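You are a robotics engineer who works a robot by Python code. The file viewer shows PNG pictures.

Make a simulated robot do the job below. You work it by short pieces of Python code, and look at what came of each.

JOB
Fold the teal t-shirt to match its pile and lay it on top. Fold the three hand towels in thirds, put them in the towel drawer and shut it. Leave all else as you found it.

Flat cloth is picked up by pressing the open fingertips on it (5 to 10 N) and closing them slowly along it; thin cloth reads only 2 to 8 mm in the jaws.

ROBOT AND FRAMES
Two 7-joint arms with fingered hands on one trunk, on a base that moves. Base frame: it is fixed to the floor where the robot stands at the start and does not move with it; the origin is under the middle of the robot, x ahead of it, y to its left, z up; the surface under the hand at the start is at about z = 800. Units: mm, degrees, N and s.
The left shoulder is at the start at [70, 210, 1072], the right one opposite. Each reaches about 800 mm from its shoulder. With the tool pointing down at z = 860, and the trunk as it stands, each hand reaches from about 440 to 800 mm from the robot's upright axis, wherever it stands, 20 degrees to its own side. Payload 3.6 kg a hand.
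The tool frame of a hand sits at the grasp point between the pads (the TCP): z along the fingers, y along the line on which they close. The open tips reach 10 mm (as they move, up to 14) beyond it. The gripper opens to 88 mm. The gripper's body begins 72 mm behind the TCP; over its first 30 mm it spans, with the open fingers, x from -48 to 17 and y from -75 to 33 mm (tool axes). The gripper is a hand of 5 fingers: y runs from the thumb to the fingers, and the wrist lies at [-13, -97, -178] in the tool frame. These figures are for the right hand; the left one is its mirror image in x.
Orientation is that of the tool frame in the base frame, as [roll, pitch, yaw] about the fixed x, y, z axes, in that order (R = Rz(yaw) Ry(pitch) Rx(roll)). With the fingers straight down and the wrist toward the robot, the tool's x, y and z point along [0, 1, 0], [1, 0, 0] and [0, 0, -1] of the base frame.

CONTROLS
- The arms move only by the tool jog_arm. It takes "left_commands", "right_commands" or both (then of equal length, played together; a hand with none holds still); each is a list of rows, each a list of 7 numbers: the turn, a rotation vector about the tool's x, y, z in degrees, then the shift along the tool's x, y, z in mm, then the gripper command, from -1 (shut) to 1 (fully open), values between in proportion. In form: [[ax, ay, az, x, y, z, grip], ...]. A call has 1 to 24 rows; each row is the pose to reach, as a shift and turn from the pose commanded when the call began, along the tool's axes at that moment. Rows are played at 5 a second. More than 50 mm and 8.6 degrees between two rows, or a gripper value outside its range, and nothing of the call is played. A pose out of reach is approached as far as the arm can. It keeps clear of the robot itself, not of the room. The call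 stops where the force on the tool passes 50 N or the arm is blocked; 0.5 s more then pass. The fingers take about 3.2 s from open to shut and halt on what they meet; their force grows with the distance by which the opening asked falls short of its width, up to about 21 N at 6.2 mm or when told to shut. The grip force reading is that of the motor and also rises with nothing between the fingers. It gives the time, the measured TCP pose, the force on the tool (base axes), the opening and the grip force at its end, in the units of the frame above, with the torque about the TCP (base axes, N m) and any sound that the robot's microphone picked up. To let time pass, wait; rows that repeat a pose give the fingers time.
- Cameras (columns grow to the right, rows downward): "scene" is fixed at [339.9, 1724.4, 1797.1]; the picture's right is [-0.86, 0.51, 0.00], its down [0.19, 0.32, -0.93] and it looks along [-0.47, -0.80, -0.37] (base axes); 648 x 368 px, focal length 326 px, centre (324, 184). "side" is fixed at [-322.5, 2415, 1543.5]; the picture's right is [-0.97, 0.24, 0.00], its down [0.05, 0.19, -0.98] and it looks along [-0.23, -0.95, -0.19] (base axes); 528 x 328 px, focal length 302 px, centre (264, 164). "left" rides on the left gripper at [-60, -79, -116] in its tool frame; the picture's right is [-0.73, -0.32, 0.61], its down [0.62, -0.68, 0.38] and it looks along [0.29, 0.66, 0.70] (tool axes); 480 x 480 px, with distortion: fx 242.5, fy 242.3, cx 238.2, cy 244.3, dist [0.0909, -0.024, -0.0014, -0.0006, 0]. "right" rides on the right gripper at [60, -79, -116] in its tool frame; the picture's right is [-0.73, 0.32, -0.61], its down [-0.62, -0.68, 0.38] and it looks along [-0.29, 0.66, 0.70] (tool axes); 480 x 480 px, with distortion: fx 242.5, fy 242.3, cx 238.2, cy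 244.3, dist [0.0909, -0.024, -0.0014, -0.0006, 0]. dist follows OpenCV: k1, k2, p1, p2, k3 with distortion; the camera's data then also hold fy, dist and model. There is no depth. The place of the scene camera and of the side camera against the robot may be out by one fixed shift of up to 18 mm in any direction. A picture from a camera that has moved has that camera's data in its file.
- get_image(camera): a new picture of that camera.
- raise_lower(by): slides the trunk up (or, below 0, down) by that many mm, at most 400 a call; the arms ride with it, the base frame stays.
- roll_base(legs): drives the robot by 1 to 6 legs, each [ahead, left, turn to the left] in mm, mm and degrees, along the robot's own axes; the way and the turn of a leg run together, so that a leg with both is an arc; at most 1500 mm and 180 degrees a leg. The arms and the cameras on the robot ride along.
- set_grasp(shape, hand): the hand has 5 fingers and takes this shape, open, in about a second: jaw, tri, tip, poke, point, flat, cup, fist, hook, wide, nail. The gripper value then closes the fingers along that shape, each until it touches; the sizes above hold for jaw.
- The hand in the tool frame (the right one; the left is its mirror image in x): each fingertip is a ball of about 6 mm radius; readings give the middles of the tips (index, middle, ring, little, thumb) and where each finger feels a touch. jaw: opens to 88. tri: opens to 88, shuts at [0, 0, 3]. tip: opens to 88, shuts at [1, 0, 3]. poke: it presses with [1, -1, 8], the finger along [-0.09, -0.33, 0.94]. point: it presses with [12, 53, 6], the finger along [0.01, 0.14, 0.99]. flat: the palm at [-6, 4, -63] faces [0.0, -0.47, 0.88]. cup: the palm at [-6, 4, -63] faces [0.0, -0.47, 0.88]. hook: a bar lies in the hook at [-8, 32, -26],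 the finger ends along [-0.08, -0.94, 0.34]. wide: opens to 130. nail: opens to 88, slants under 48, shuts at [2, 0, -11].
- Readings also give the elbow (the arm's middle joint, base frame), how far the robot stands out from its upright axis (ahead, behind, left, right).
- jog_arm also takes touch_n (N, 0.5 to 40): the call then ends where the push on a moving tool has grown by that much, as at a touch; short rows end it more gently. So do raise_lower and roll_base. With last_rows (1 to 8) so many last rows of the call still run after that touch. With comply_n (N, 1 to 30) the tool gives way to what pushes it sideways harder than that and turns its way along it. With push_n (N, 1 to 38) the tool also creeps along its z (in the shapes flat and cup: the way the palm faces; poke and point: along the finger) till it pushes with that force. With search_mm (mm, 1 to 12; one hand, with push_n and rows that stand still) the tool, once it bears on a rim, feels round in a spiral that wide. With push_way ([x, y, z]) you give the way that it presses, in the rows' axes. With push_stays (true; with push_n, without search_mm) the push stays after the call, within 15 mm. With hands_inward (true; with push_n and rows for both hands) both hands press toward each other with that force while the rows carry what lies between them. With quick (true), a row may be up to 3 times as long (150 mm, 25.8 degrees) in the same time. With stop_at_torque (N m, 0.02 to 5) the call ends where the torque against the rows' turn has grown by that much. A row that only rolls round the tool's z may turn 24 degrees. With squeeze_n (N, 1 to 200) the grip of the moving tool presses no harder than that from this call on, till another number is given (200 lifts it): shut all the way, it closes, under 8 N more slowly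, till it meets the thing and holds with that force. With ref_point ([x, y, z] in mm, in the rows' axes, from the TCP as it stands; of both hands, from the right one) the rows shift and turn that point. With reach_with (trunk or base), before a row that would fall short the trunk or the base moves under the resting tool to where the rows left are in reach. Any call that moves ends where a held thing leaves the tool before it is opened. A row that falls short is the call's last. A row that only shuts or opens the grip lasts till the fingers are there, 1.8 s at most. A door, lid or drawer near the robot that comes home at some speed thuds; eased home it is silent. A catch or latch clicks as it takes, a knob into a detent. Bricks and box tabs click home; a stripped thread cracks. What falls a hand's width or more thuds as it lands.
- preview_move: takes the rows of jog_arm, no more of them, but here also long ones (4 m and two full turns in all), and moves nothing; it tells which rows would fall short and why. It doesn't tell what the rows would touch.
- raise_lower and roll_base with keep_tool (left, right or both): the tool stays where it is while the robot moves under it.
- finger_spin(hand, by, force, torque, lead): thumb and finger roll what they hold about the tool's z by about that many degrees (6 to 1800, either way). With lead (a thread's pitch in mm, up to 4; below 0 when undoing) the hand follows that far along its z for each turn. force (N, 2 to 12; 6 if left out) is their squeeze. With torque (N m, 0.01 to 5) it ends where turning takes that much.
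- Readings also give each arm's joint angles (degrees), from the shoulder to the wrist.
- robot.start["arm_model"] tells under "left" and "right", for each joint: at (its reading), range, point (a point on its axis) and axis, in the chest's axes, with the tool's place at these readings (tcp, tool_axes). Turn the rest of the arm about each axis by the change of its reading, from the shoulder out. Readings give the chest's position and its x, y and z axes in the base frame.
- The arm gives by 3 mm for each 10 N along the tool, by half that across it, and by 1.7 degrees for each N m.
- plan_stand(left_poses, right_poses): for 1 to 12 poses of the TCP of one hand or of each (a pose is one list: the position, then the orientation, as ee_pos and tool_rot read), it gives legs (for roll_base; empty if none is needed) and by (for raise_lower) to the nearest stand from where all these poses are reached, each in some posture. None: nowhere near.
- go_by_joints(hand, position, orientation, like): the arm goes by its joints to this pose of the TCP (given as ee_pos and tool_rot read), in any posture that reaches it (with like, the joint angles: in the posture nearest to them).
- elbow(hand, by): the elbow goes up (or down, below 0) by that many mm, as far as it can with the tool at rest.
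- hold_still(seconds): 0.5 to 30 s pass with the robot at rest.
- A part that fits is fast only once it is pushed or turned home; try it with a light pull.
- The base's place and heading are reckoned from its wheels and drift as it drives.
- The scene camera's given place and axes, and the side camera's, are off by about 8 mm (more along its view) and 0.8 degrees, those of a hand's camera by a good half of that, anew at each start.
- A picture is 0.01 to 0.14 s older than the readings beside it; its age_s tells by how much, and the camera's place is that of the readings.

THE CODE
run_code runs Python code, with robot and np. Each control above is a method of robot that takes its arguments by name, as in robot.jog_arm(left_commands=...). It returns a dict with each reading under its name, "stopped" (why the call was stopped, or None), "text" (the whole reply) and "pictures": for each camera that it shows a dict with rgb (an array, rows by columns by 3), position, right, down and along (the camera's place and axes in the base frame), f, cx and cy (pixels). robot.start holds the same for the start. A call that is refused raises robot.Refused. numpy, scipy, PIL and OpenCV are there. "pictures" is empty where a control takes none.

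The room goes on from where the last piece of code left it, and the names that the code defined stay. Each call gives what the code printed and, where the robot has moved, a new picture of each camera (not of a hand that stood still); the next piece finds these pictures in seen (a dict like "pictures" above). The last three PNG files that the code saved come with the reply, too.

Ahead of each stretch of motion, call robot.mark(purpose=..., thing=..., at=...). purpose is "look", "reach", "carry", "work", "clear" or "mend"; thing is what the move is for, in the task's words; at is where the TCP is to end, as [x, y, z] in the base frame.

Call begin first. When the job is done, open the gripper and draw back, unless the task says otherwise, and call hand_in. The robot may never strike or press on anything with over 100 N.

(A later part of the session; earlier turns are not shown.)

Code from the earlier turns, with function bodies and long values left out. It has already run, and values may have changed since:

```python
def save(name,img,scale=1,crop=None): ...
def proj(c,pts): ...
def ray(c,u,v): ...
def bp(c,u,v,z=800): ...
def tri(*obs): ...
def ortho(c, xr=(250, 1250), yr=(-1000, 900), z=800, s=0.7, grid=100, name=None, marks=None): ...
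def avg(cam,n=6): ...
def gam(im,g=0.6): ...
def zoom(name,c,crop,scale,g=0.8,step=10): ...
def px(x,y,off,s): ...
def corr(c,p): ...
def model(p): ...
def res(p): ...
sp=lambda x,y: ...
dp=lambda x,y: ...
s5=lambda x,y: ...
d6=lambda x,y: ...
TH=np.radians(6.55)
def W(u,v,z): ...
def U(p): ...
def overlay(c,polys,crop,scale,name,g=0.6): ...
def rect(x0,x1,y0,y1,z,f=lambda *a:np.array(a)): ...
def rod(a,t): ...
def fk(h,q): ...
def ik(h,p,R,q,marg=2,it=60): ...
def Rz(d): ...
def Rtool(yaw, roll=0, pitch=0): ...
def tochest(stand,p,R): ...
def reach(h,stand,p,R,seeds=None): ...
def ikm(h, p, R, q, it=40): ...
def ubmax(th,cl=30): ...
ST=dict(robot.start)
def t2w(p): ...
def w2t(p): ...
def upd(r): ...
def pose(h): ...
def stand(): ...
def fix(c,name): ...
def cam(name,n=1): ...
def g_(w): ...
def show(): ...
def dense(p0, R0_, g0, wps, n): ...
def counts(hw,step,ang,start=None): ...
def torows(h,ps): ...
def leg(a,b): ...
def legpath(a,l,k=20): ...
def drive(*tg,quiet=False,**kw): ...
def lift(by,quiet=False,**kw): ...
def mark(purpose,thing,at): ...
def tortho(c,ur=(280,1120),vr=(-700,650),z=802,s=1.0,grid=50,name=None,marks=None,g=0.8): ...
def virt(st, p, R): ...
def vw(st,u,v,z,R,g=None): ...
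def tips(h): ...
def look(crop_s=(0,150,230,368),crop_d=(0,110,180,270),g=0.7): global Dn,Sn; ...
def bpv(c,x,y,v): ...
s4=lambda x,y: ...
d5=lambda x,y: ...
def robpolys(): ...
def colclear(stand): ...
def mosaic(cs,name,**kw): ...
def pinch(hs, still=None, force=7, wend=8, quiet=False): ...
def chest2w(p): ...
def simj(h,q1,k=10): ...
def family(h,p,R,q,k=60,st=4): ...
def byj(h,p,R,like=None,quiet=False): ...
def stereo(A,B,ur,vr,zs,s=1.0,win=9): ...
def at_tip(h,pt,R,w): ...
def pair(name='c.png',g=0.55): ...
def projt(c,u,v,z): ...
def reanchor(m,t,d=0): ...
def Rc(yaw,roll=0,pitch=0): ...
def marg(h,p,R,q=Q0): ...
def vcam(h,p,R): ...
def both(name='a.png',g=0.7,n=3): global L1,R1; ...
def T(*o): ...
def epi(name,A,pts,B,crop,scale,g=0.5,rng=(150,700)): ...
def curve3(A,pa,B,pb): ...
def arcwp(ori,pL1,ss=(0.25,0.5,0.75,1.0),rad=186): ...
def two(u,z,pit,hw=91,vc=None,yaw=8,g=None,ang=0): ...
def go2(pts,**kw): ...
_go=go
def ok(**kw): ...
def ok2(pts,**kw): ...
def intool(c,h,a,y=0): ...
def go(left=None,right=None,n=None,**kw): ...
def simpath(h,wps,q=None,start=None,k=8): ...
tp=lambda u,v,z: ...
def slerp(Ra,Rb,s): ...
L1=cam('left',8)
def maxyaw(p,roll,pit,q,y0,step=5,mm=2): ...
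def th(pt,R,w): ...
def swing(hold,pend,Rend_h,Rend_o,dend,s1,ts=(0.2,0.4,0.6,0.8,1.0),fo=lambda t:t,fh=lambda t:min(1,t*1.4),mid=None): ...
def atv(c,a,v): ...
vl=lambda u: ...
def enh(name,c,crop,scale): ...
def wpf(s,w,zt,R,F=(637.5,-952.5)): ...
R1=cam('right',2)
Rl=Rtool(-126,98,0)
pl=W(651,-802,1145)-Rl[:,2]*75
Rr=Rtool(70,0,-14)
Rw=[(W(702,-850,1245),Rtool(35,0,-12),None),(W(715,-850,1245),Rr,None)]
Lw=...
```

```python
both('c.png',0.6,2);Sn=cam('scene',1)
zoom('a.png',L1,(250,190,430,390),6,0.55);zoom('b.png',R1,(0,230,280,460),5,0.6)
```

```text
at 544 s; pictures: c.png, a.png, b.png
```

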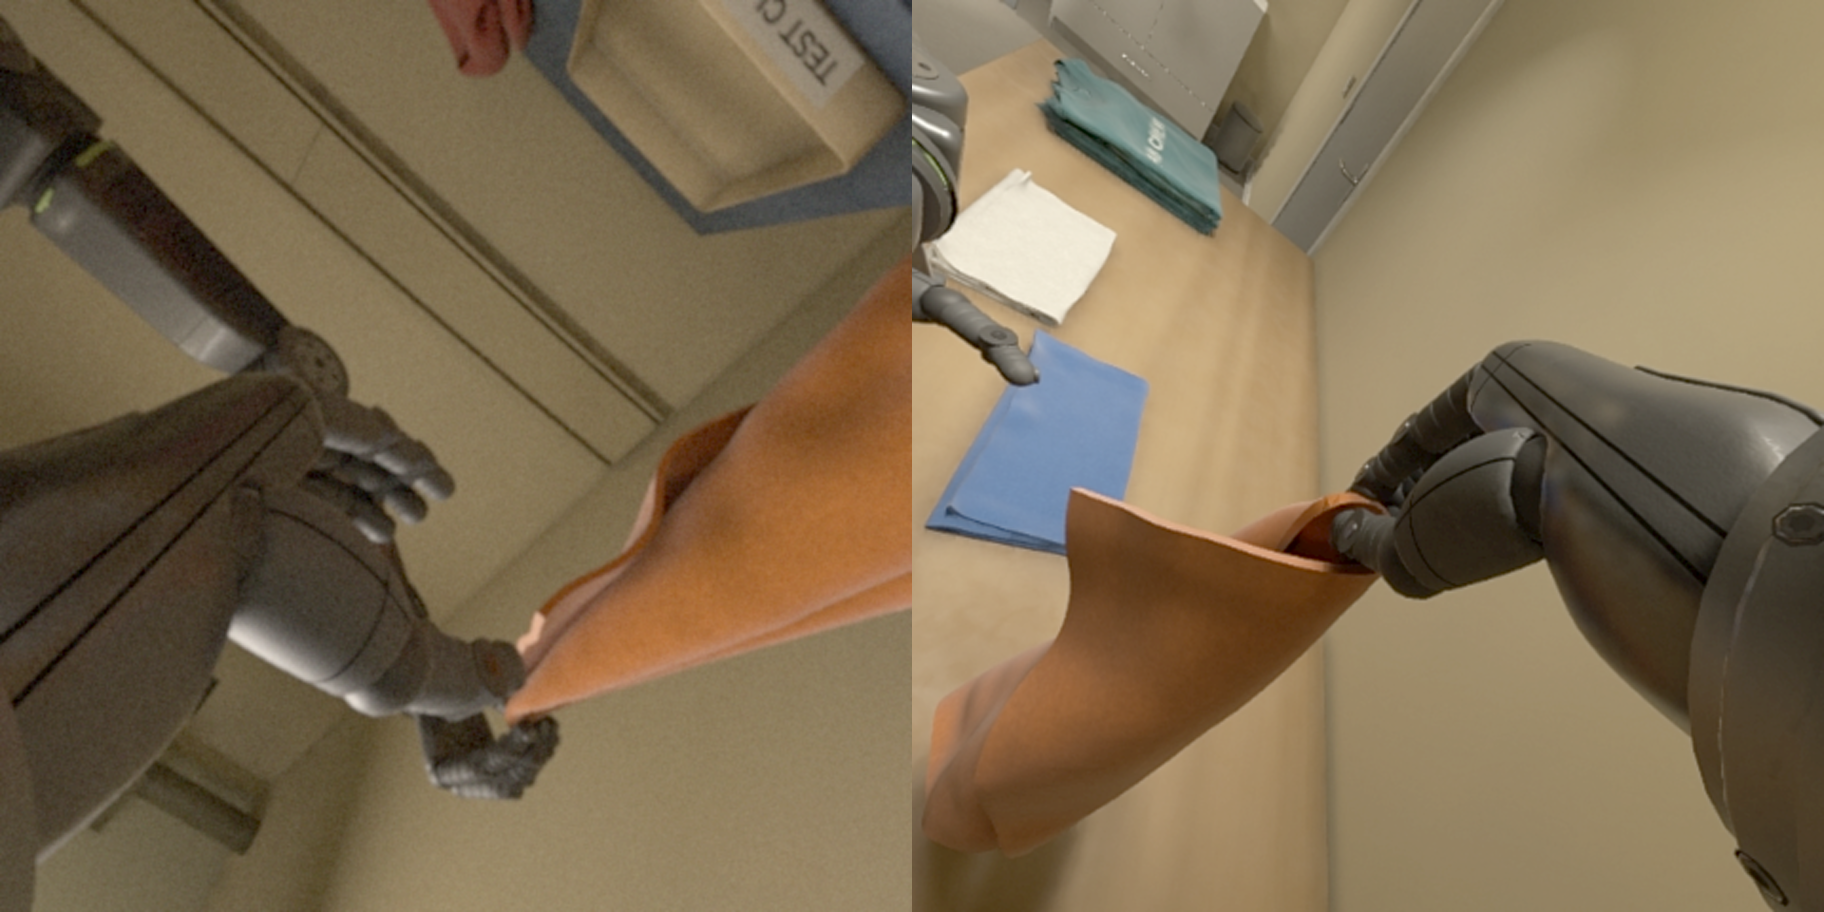

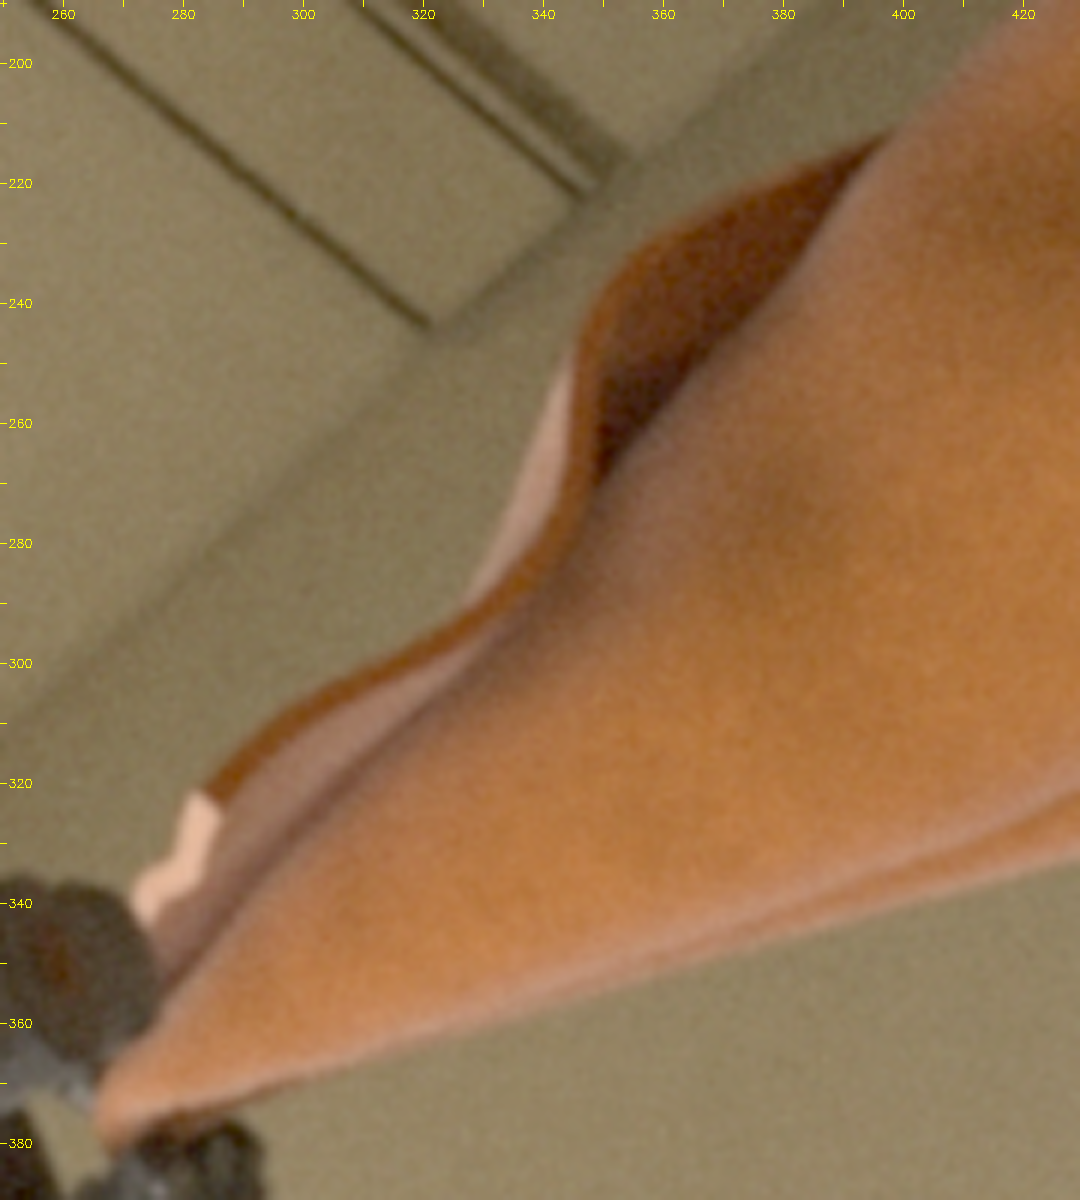

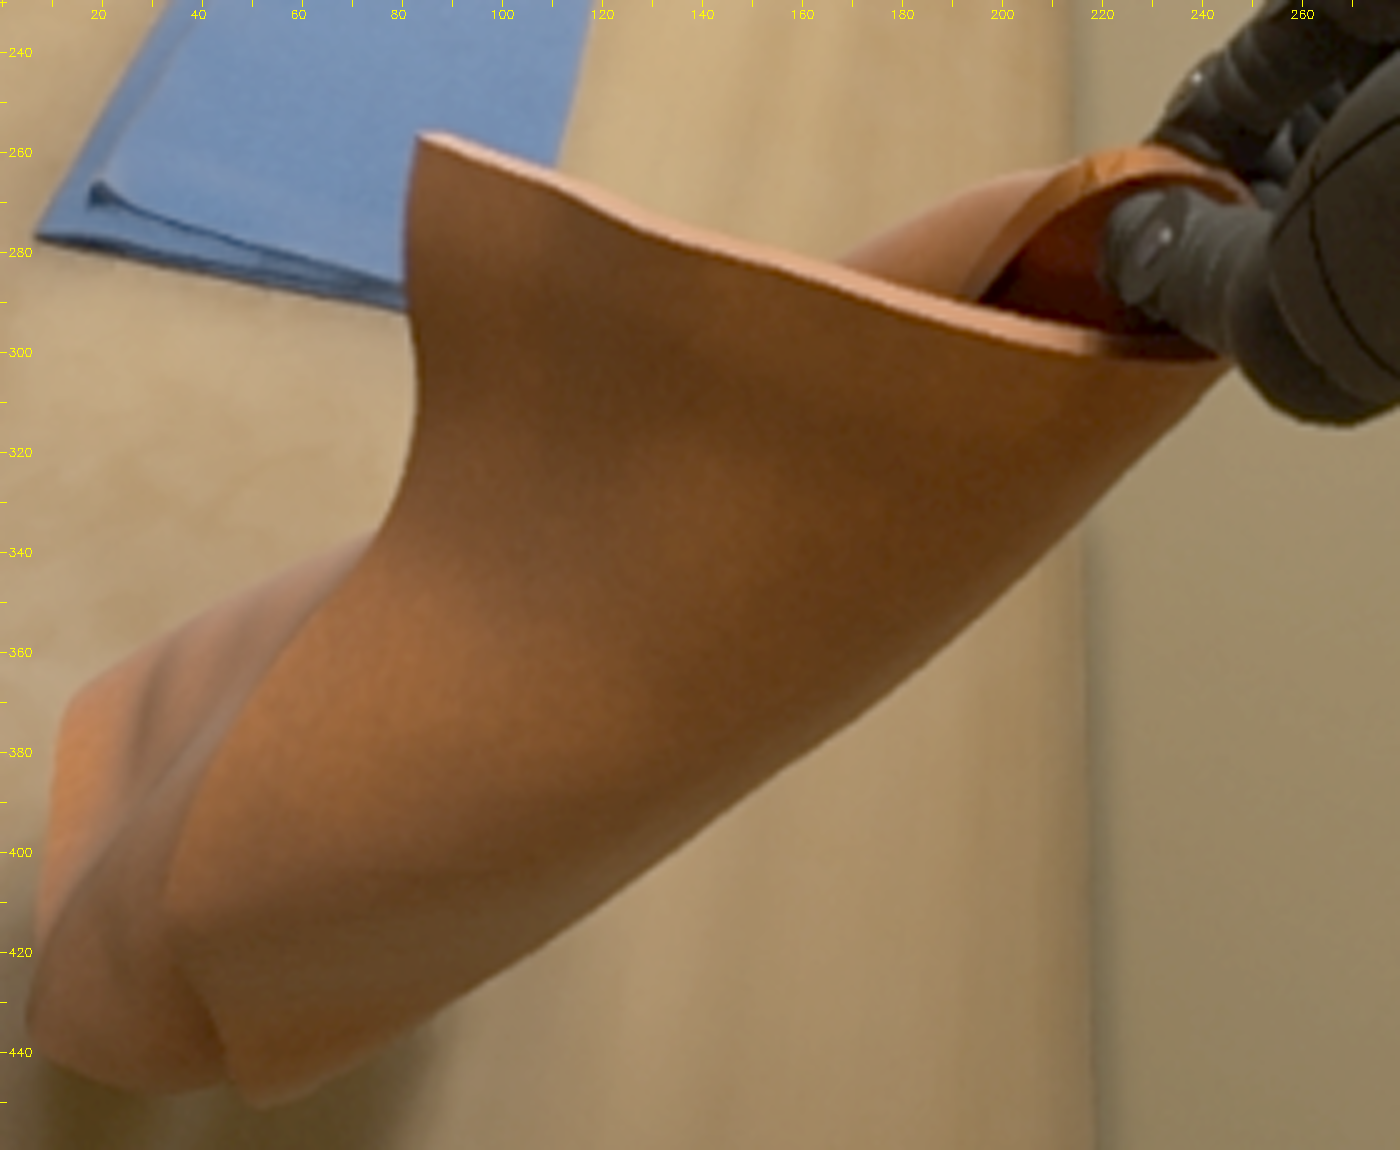

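```python
print('C4',T((L1,283.5,323),(R1,84,256.5)))
SL=[(283.5,323),(295,310),(310,302.5),(325,294),(338,284),(346,268),(348,248),(356,232),(375,221)]
print('short');curve3(R1,[(81,275),(81.5,292),(83,310),(78,332),(60,354)],L1,SL)
print('long');curve3(R1,[(110,266),(135,277),(170,287)],L1,[(283.5,323),(281,335),(274,339),(268,345),(262,352)])
p,R=pose('left');print('in tool',R.T@(tri((L1,283.5,323),(R1,84,256.5))[0]-p))
```

```text
C4 (array([ 649.2, -799.6, 1155.3]), array([0.2, 0.2]))
short
(81, 275) [294. 311.] [ 653. -810. 1146.] 0.0
(81.5, 292) [311. 302.] [ 660. -816. 1132.] 0.0
(83, 310) [325. 294.] [ 667. -825. 1121.] 0.0
(78, 332) [340. 280.] [ 672. -836. 1106.] 0.1
(60, 354) [347. 259.] [ 668. -849. 1091.] 0.1
long
(110, 266) [281. 333.] [ 664. -814. 1173.] 0.0
(135, 277) [275. 339.] [ 675. -832. 1195.] 0.0
(170, 287) [267. 346.] [ 688. -849. 1221.] 0.0
in tool [10.9 -1.9 73.9]
at 544 s; pictures: none, as the robot has not moved
```

```python
Rl=Rtool(-134,100,0);P=W(668.5,-825.5,1153)-Rl[:,2]*2
wp=[(P-Rl[:,2]*55,Rl,g_(46)),(P,Rl,g_(38))]
mark('reach','orange hand towel',P)
if ok(left=wp):
    go(left=wp,n=[3,4]);both('c.png',0.55,1)
```

```text
t 545.7 stopped None stand [  73.5 -785.7   -0.5 1218.8]
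left [ 667.9 -824.1 1152.7] yaw -134 z [0.71, -0.68, 0.18] F [2.4 0.8 0.9] w 38.5 gf 0.1 q [60, 33, -61, 89, -27, 32, 0]
right [ 715.1 -850.3 1245. ] yaw 70 z [0.08, 0.23, -0.97] F [-0.1  0.  -0.1] w 4.4 gf 20.9 q [104, 24, -80, 53, 124, -70, -40]
at 546 s; pictures: scene, left, side, c.png
```

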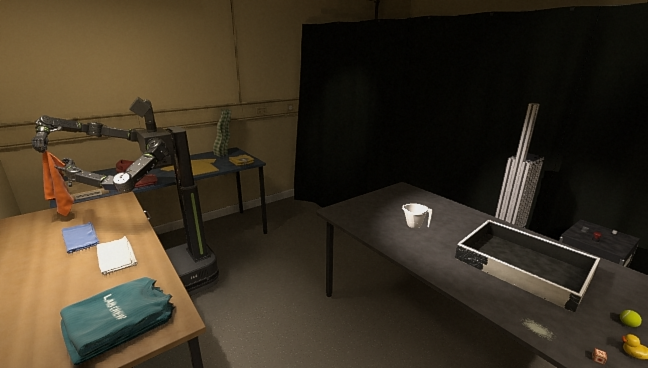

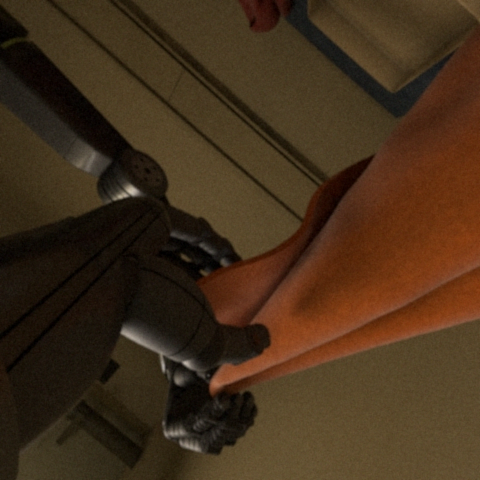

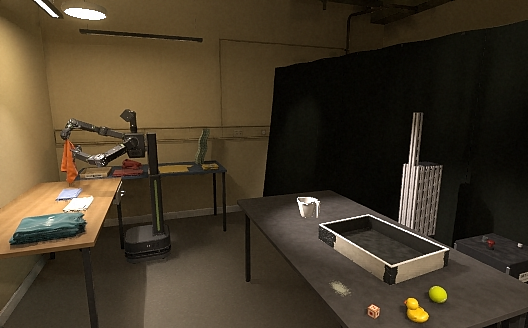

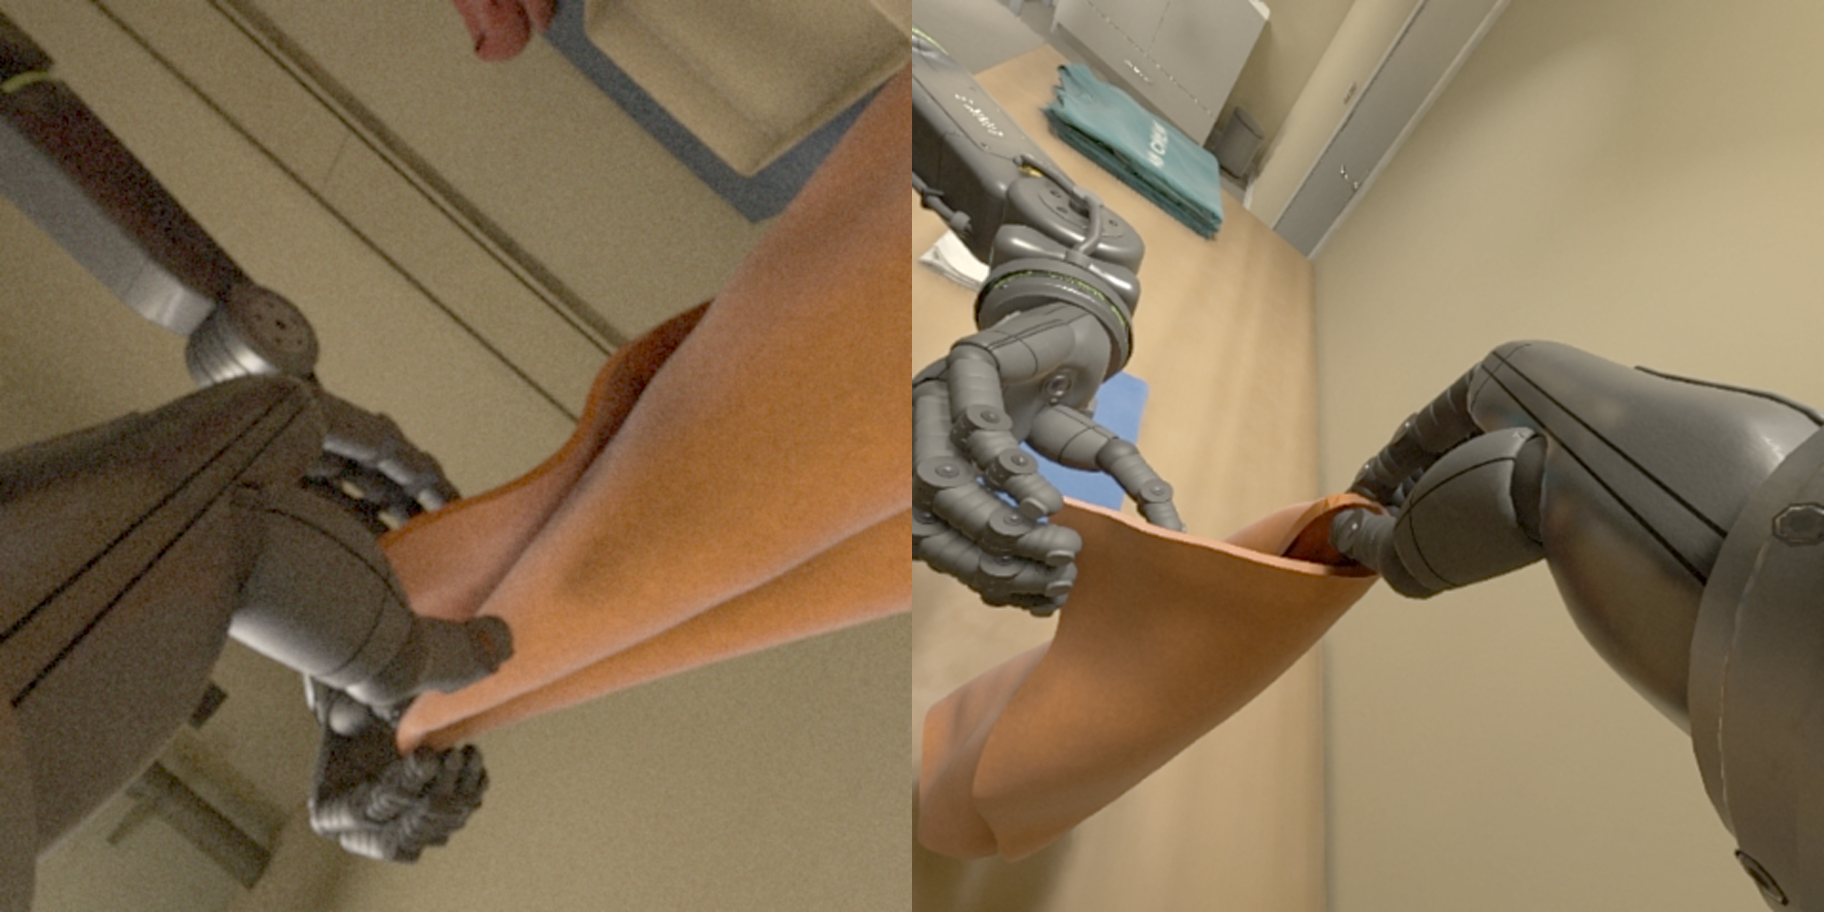

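```python
mark('reach','orange hand towel',P)
go(left=[(P+Rl[:,1]*2,None,g_(12)),(None,None,-1),(None,None,-1)],n=[5,1,3]);both('c.png',0.55,1)
for a in[(215,280),(240,272),(270,258)]:print(intool(L1,'left',a,0))
```

```text
t 550.2 stopped None stand [  73.5 -785.7   -0.5 1218.8]
left [ 666.  -825.5 1153. ] yaw -134 z [0.71, -0.68, 0.17] F [2.3 1.1 1.4] w 3.9 gf 20.9 q [60, 33, -61, 90, -27, 32, 1]
right [ 715.2 -850.2 1244.8] yaw 70 z [0.08, 0.23, -0.97] F [-0.3  0.  -0.3] w 4.4 gf 21.1 q [104, 24, -80, 53, 124, -70, -40]
[ -2.   0. -22.]
[-14.   0. -14.]
[-30.   0.  -6.]
at 550 s; pictures: scene, left, side, c.png
```

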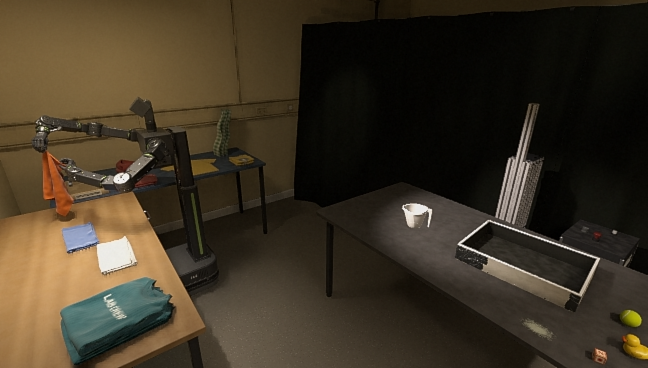

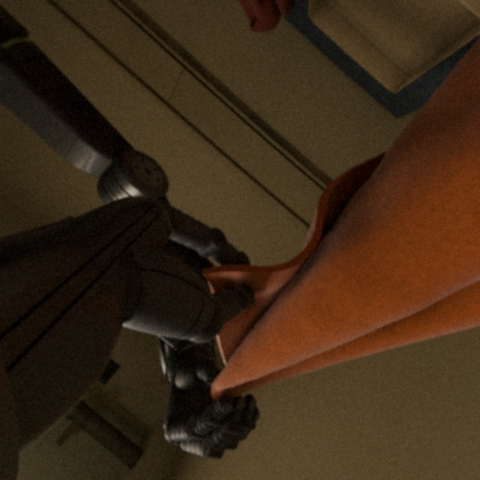

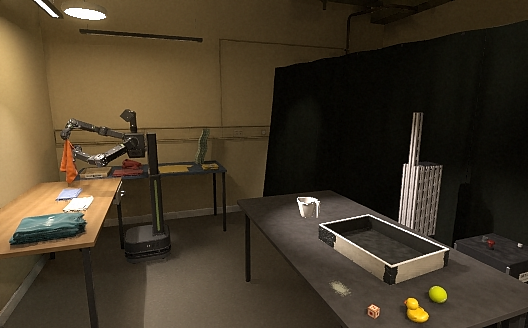

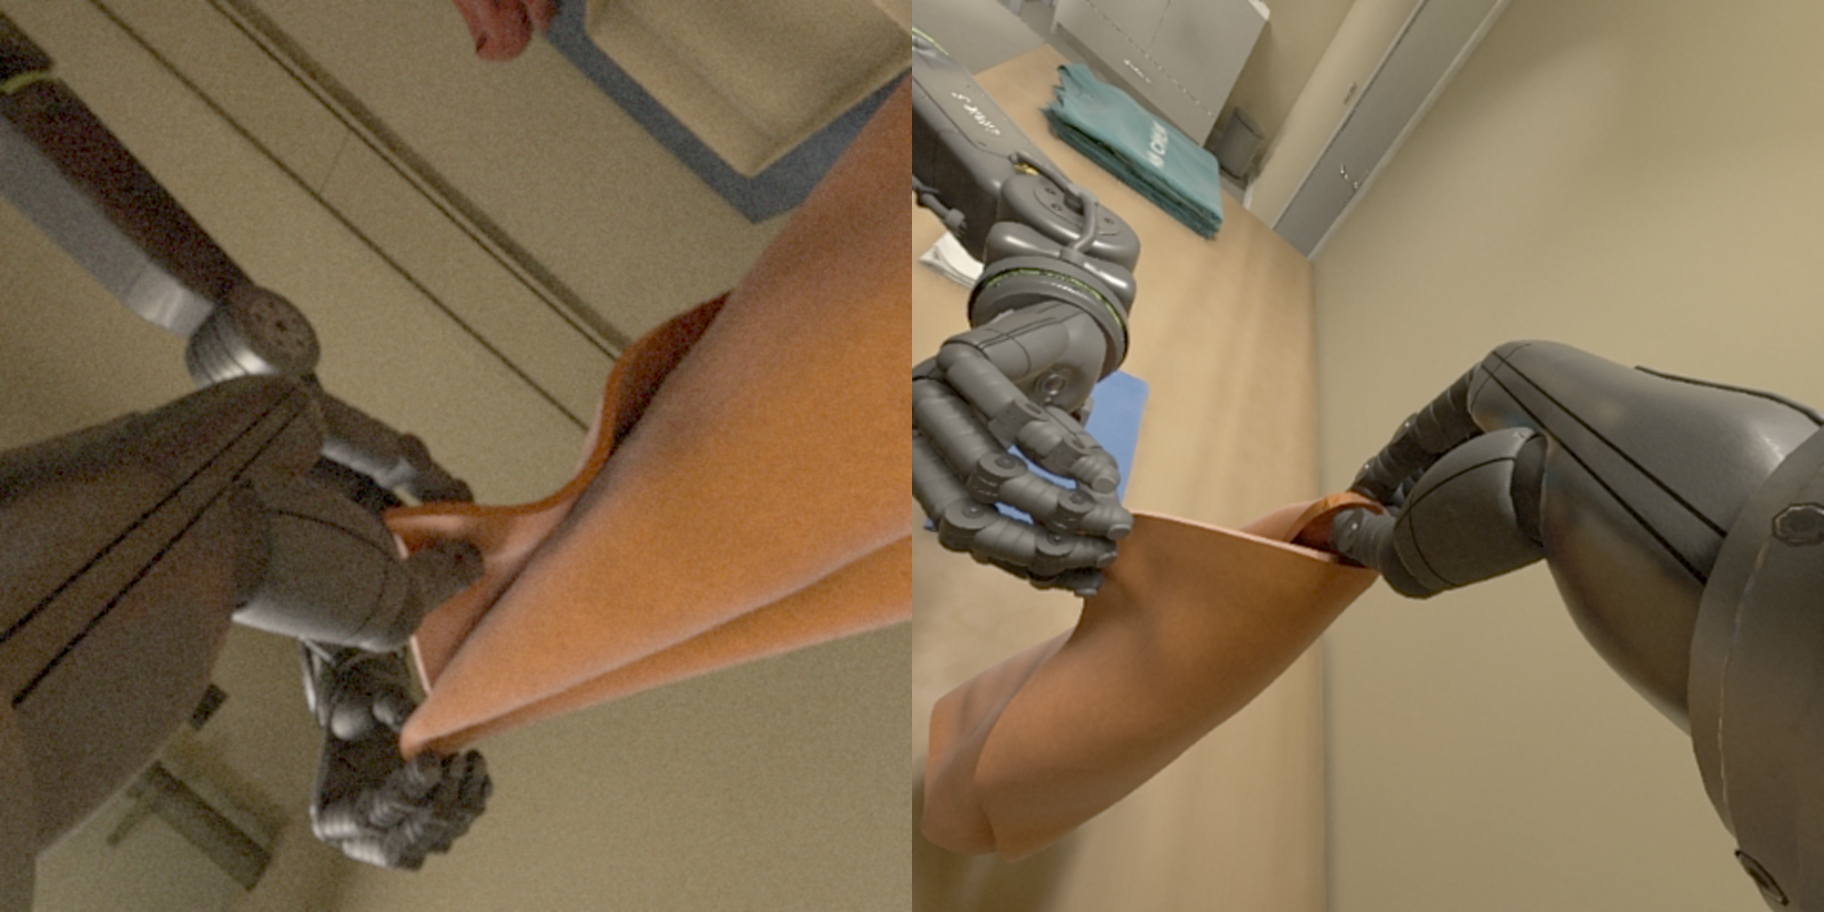

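```python
pr,Rr=pose('right');pl_,Rl=pose('left')
Rw=[(pr,Rr,g_(34)),(W(715,-905,1265),Rtool(62,5,-12),g_(50)),(W(690,-985,1220),Rtool(35,30,-8),g_(52)),(W(650,-985,1140),Rtool(5,60,0),g_(52)),(W(620,-950,1085),Rtool(-25,76,0),g_(52))]
Lw=[(pl_,Rl,None),(W(668,-815,1165),Rtool(-128,90,0),None),(W(680,-795,1215),Rtool(-95,55,0),None),(W(692,-775,1262),Rtool(-50,22,-6),None),(W(700,-760,1290),Rtool(-5,0,-12),None)]
simpath('left',Lw);simpath('right',Rw);print(ok(left=Lw,right=Rw))
```

```text
0 [ 60.  32. -61.  87. -27.  33.   0.] err 0 m 48
1 [ 73.  38. -74.  94. -30.  22.  18.] err 0 m 50
2 [ 141.   17. -140.   98.   -0.    2.   72.] err 0 m 7
3 [ 147.    4. -146.   78.  -30.   30.  160.] err 0 m 1
4 [ 146.    4. -146.   75.  -31.   32.  171.] err 11 m 1
0 [104.  22. -80.  49. 124. -71. -42.] err 0 m 10
1 [107.  26. -81.  46. 124. -76. -36.] err 0 m 5
2 [102.  45. -84.  63. 127. -67.  -6.] err 0 m 14
3 [ 87.  65. -87.  92. 134. -36.  20.] err 0 m 30
4 [ 118.   59. -146.  122.  142.   35.   37.] err 0 m 1
True
at 550 s; pictures: scene, side
```

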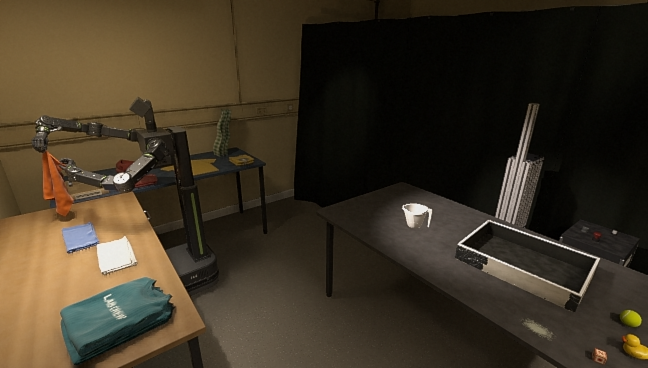

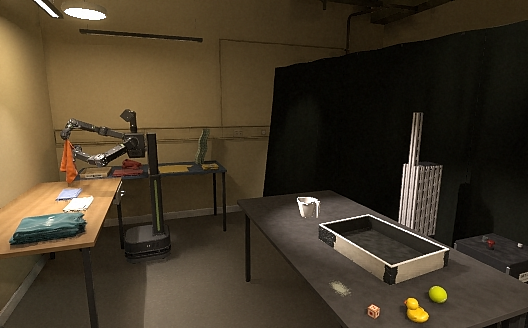

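```python
def q2w(h,q):
    p,R,_,_=fk(h,np.array(q,float));s=stand();return chest2w(p),Rz(s[2]+np.degrees(TH))@R
def ypr(R):
    y=U(R[:,1]);return np.round([np.degrees(np.arctan2(y[1],y[0]))]),U(R[:,2]).round(2)
q0=np.array(ST['left_joint angles'],float)
mT,qT=marg('left',(627,25,70),Rc(-5,0,-12),np.array([129,23,-111,88,82,-65,68.]));print(mT,qT.round())
qm=np.array([100,25,-95,92,-15,-12,30.])
path=[q0+(qm-q0)*0.5,qm,qm+(qT-qm)*np.array([.4,.4,.4,.4,.3,.5,.4]),qm+(qT-qm)*np.array([.7,.7,.7,.7,.68,.8,.7]),qT]
for q in path:
    p,R=q2w('left',q);print(q.round(),U(p).round(),ypr(R))
r=_go(preview=True,left=Lw,right=Rw)
```

```text
24.586928541296345 [ 136.   13. -120.   75.   98.  -56.   57.]
[ 80.  29. -78.  91. -21.  10.  15.] [ 682. -873. 1213.] (array([-124.]), array([ 0.8, -0.6,  0.1]))
[100.  25. -95.  92. -15. -12.  30.] [ 706. -880. 1265.] (array([-109.]), array([ 0.9, -0.3, -0. ]))
[ 114.   20. -105.   85.   19.  -34.   41.] [ 765. -817. 1298.] (array([-75.]), array([ 0.9,  0.1, -0.3]))
[ 125.   17. -112.   80.   62.  -48.   49.] [ 751. -773. 1277.] (array([-33.]), array([ 0.6,  0.1, -0.8]))
[ 136.   13. -120.   75.   98.  -56.   57.] [ 701. -765. 1289.] (array([-5.]), array([ 0.2, -0. , -1. ]))
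24 every row is in reach
left fingertips at the last pose, as now bent (base frame): [[785.0, -702.0, 1288.0], [784.0, -683.0, 1290.0], [781.0, -669.0, 1289.0], [780.0, -656.0, 1300.0], [776.0, -695.0, 1289.0]]
right fingertips at the last pose, as now bent (base frame): [[729.0, -889.0, 1087.0], [723.0, -892.0, 1076.0], [718.0, -896.0, 1063.0], [716.0, -908.0, 1053.0], [716.0, -888.0, 1088.0]]
at 550 s; pictures: scene, side
```

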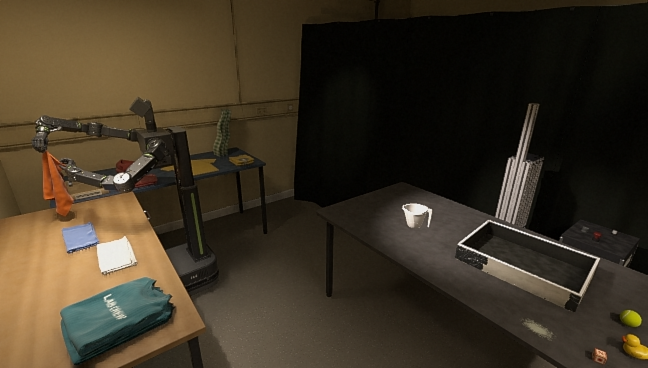

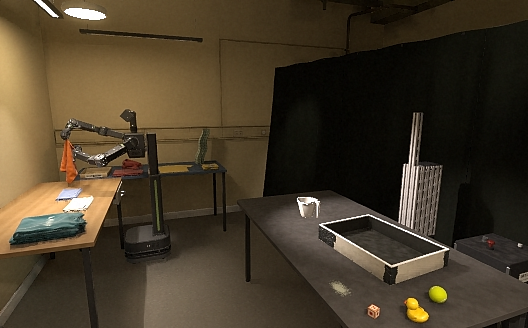

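```python
R3=q2w('left',path[2])[1];R4=q2w('left',path[3])[1]
Lw=[(pl_,Rl,None),(W(668,-815,1170),Rtool(-122,96,0),None),(W(690,-800,1225),Rtool(-98,88,0),None),(W(720,-785,1268),R3,None),(W(720,-770,1285),R4,None),(W(700,-760,1290),Rtool(-5,0,-12),None)]
Rw=[(pr,Rr,g_(34)),(W(715,-912,1268),Rtool(62,3,-12),g_(50)),(W(690,-985,1255),Rtool(45,8,-10),g_(52)),(W(655,-1000,1215),Rtool(30,15,-8),None),(W(620,-990,1175),Rtool(18,25,-5),None),(W(590,-965,1140),Rtool(10,35,0),None)]
simpath('left',Lw);simpath('right',Rw);r=ok(left=Lw,right=Rw);print(r)
if r:
    mark('work','orange hand towel',Lw[-1][0])
    go(left=Lw,right=Rw,n=[7,3,4,5,6,5])
    both('c.png',0.6,1);look(crop_s=(10,120,150,260),crop_d=(30,115,150,215))
```

```text
0 [ 60.  32. -61.  87. -27.  33.   0.] err 0 m 48
1 [ 68.  38. -71.  99. -30.  12.  11.] err 0 m 45
2 [ 107.   36. -106.  108.   -6.  -26.   21.] err 0 m 36
3 [107.  31. -97. 102.  14. -43.  37.] err 0 m 38
4 [113.  23. -91.  88.  51. -63.  42.] err 0 m 18
5 [114.  18. -84.  75.  70. -79.  54.] err 0 m 2
0 [104.  22. -80.  49. 124. -71. -42.] err 0 m 10
1 [107.  27. -81.  48. 123. -75. -37.] err 0 m 6
2 [109.  43. -86.  67. 118. -69. -17.] err 0 m 12
3 [109.  55. -91.  86. 111. -60.   7.] err 0 m 21
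4 [108.  63. -95. 101. 105. -52.  28.] err 0 m 29
5 [105.  67. -98. 110. 103. -45.  42.] err 0 m 34
True
t 560.3 stopped None stand [  73.5 -785.7   -0.5 1219.9]
left [ 700.3 -759.6 1290.1] yaw -5 z [0.21, -0.01, -0.98] F [ 0.1 -0.3 -0.7] w 0.0 gf 21.0 q [122, 19, -96, 78, 78, -72, 58]
right [ 589.2 -965.1 1139.7] yaw 10 z [-0.1, 0.56, -0.82] F [ 0.2 -0.2  2. ] w 51.7 gf 0.0 q [108, 68, -100, 112, 103, -45, 44]
at 561 s; pictures: scene, right, left, side, c.png, a.png, b.png
```

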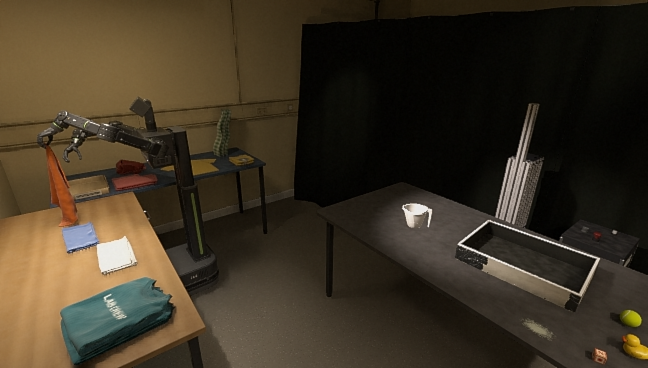

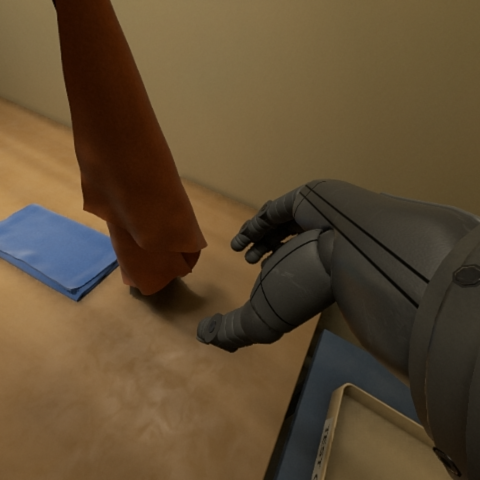

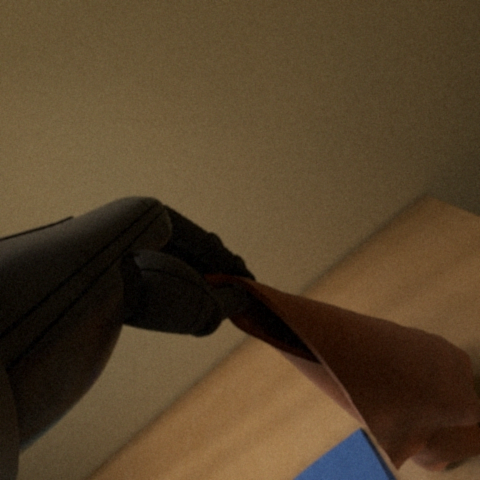

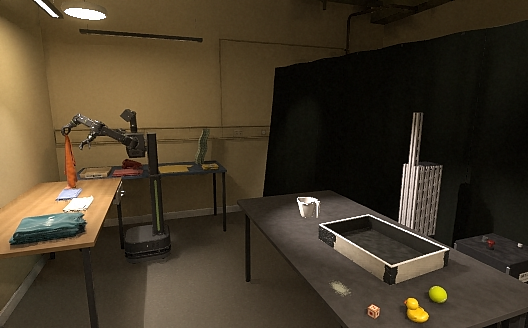

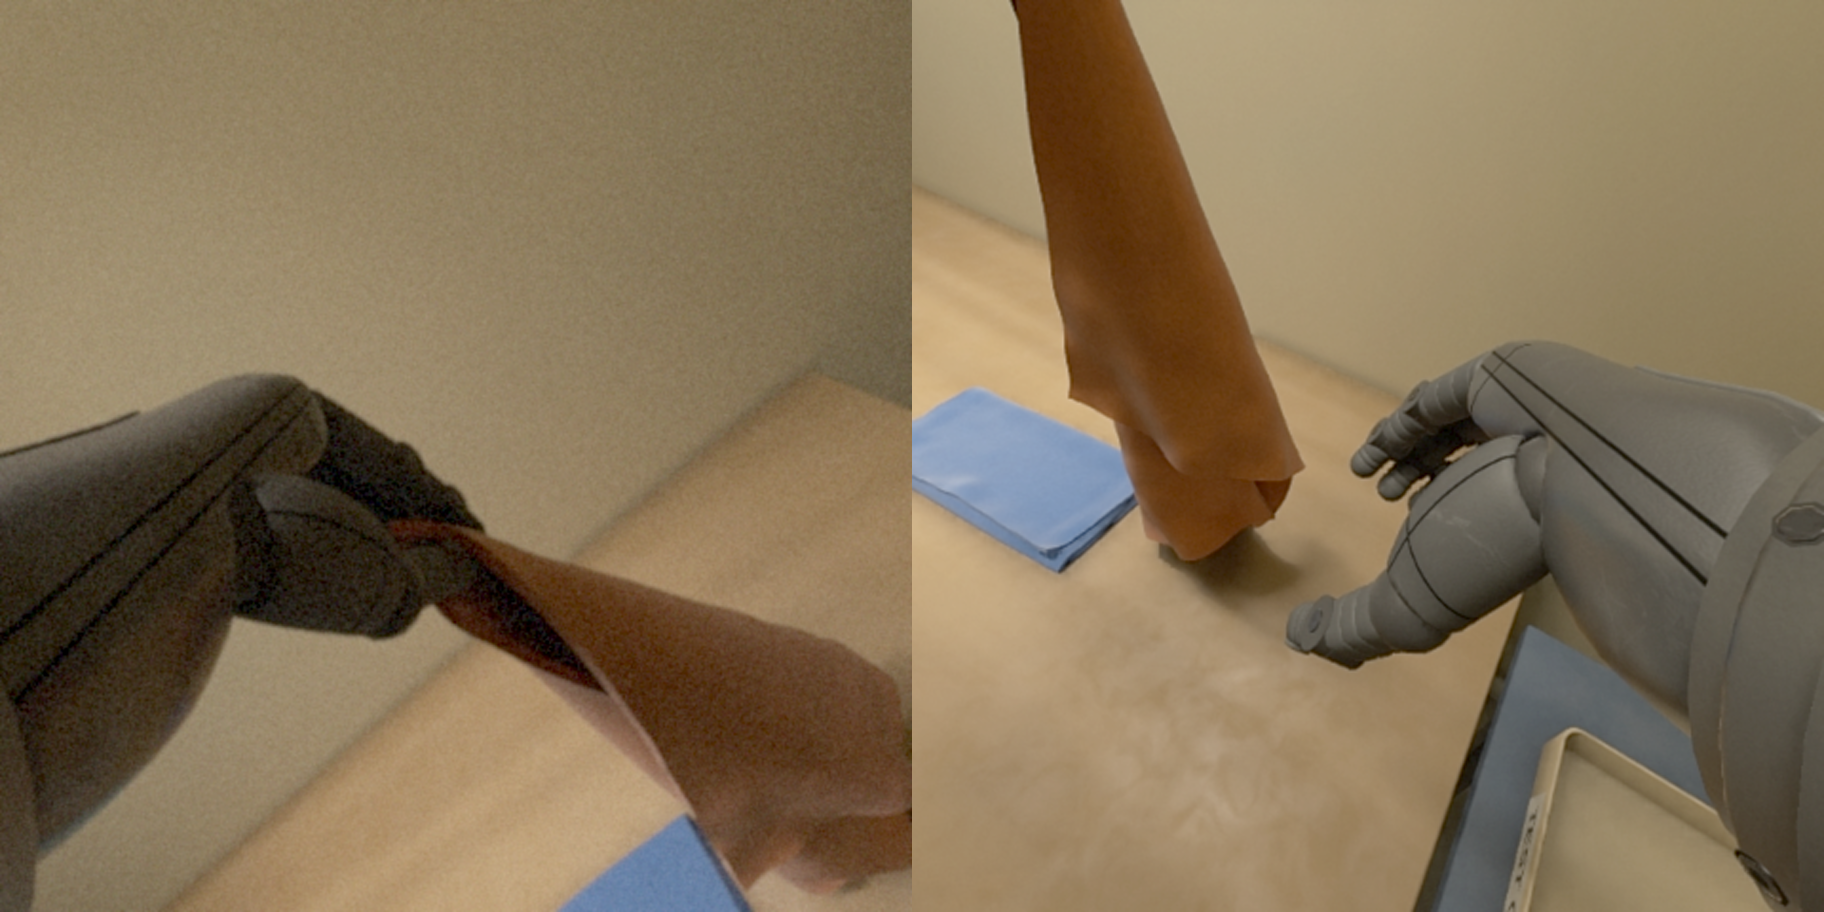

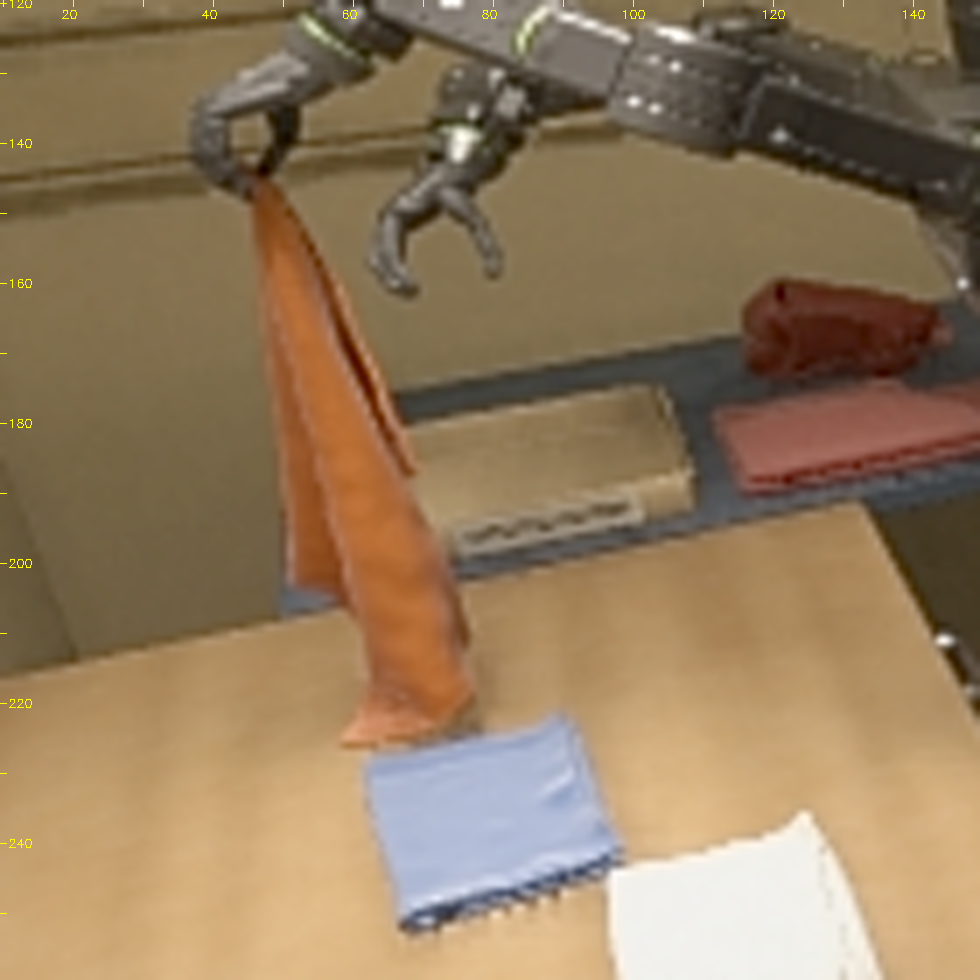

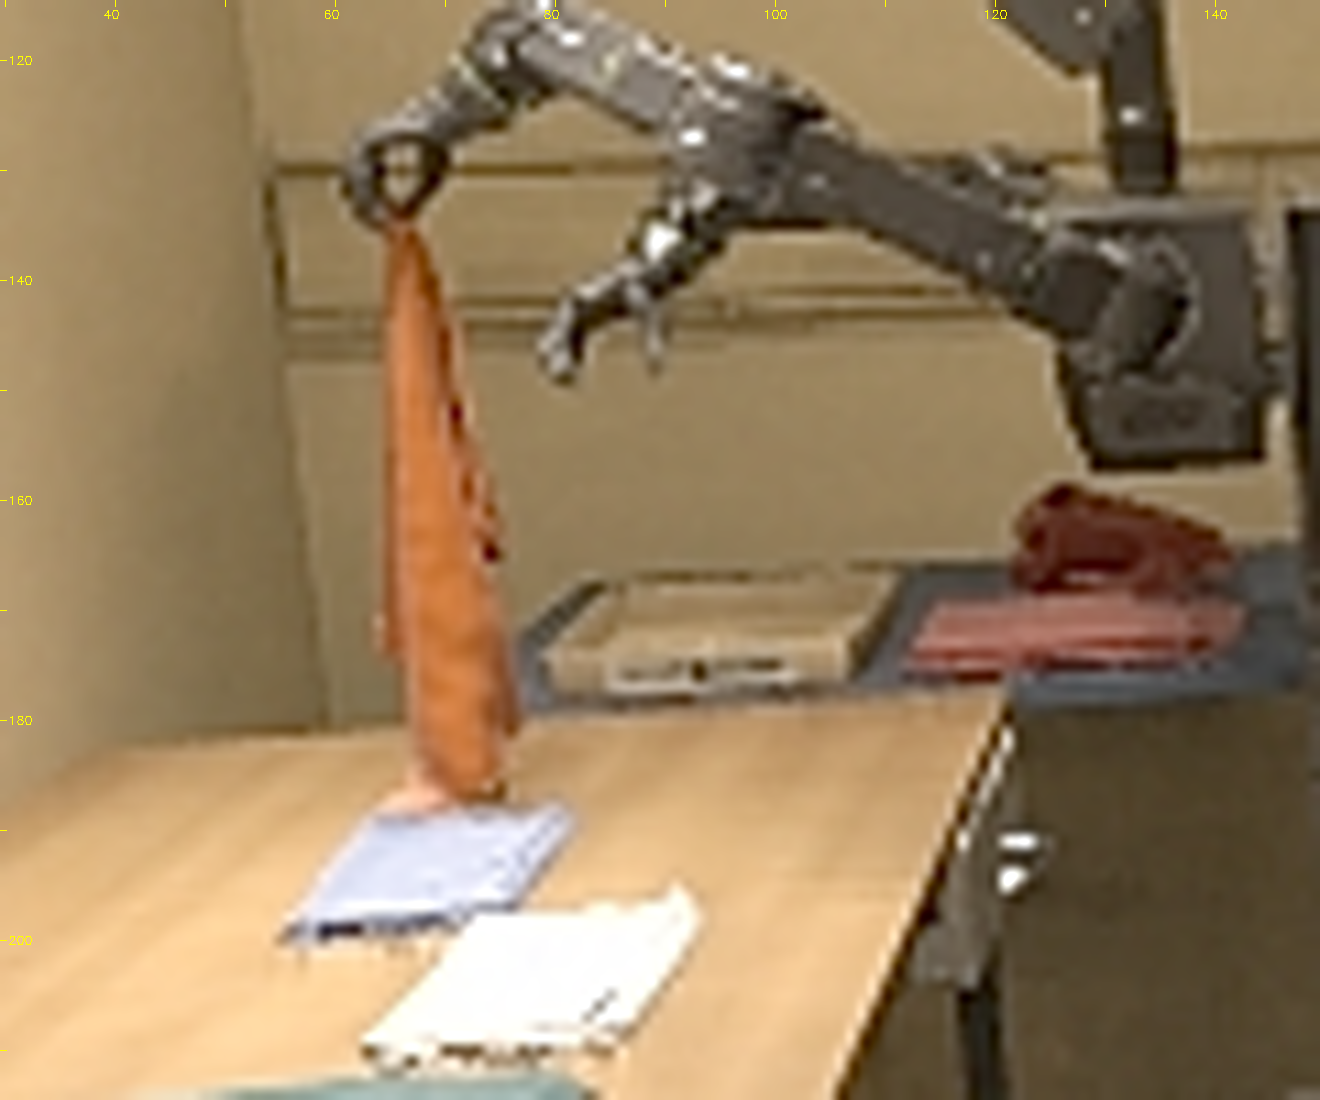

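```python
both('c.png',0.5,4);Sn=cam('scene',3)
zoom('a.png',R1,(40,60,240,310),5,0.5);zoom('b.png',L1,(280,280,480,480),6,0.45)
print('C3',T((L1,397,467),(R1,84,210)),T((Sn,68,187),(R1,84,210)))
print('tail',U(bp(Sn,58,225.5,803)).round(),U(bp(Sn,76,219,803)).round())
```

```text
C3 (array([ 648.3, -715.6, 1035.4]), array([0.9, 0.9])) (array([ 659.6, -710.6, 1034.1]), array([8.3, 8.3]))
tail [ 772. -723.  803.] [ 680. -760.  803.]
at 561 s; pictures: c.png, a.png, b.png
```

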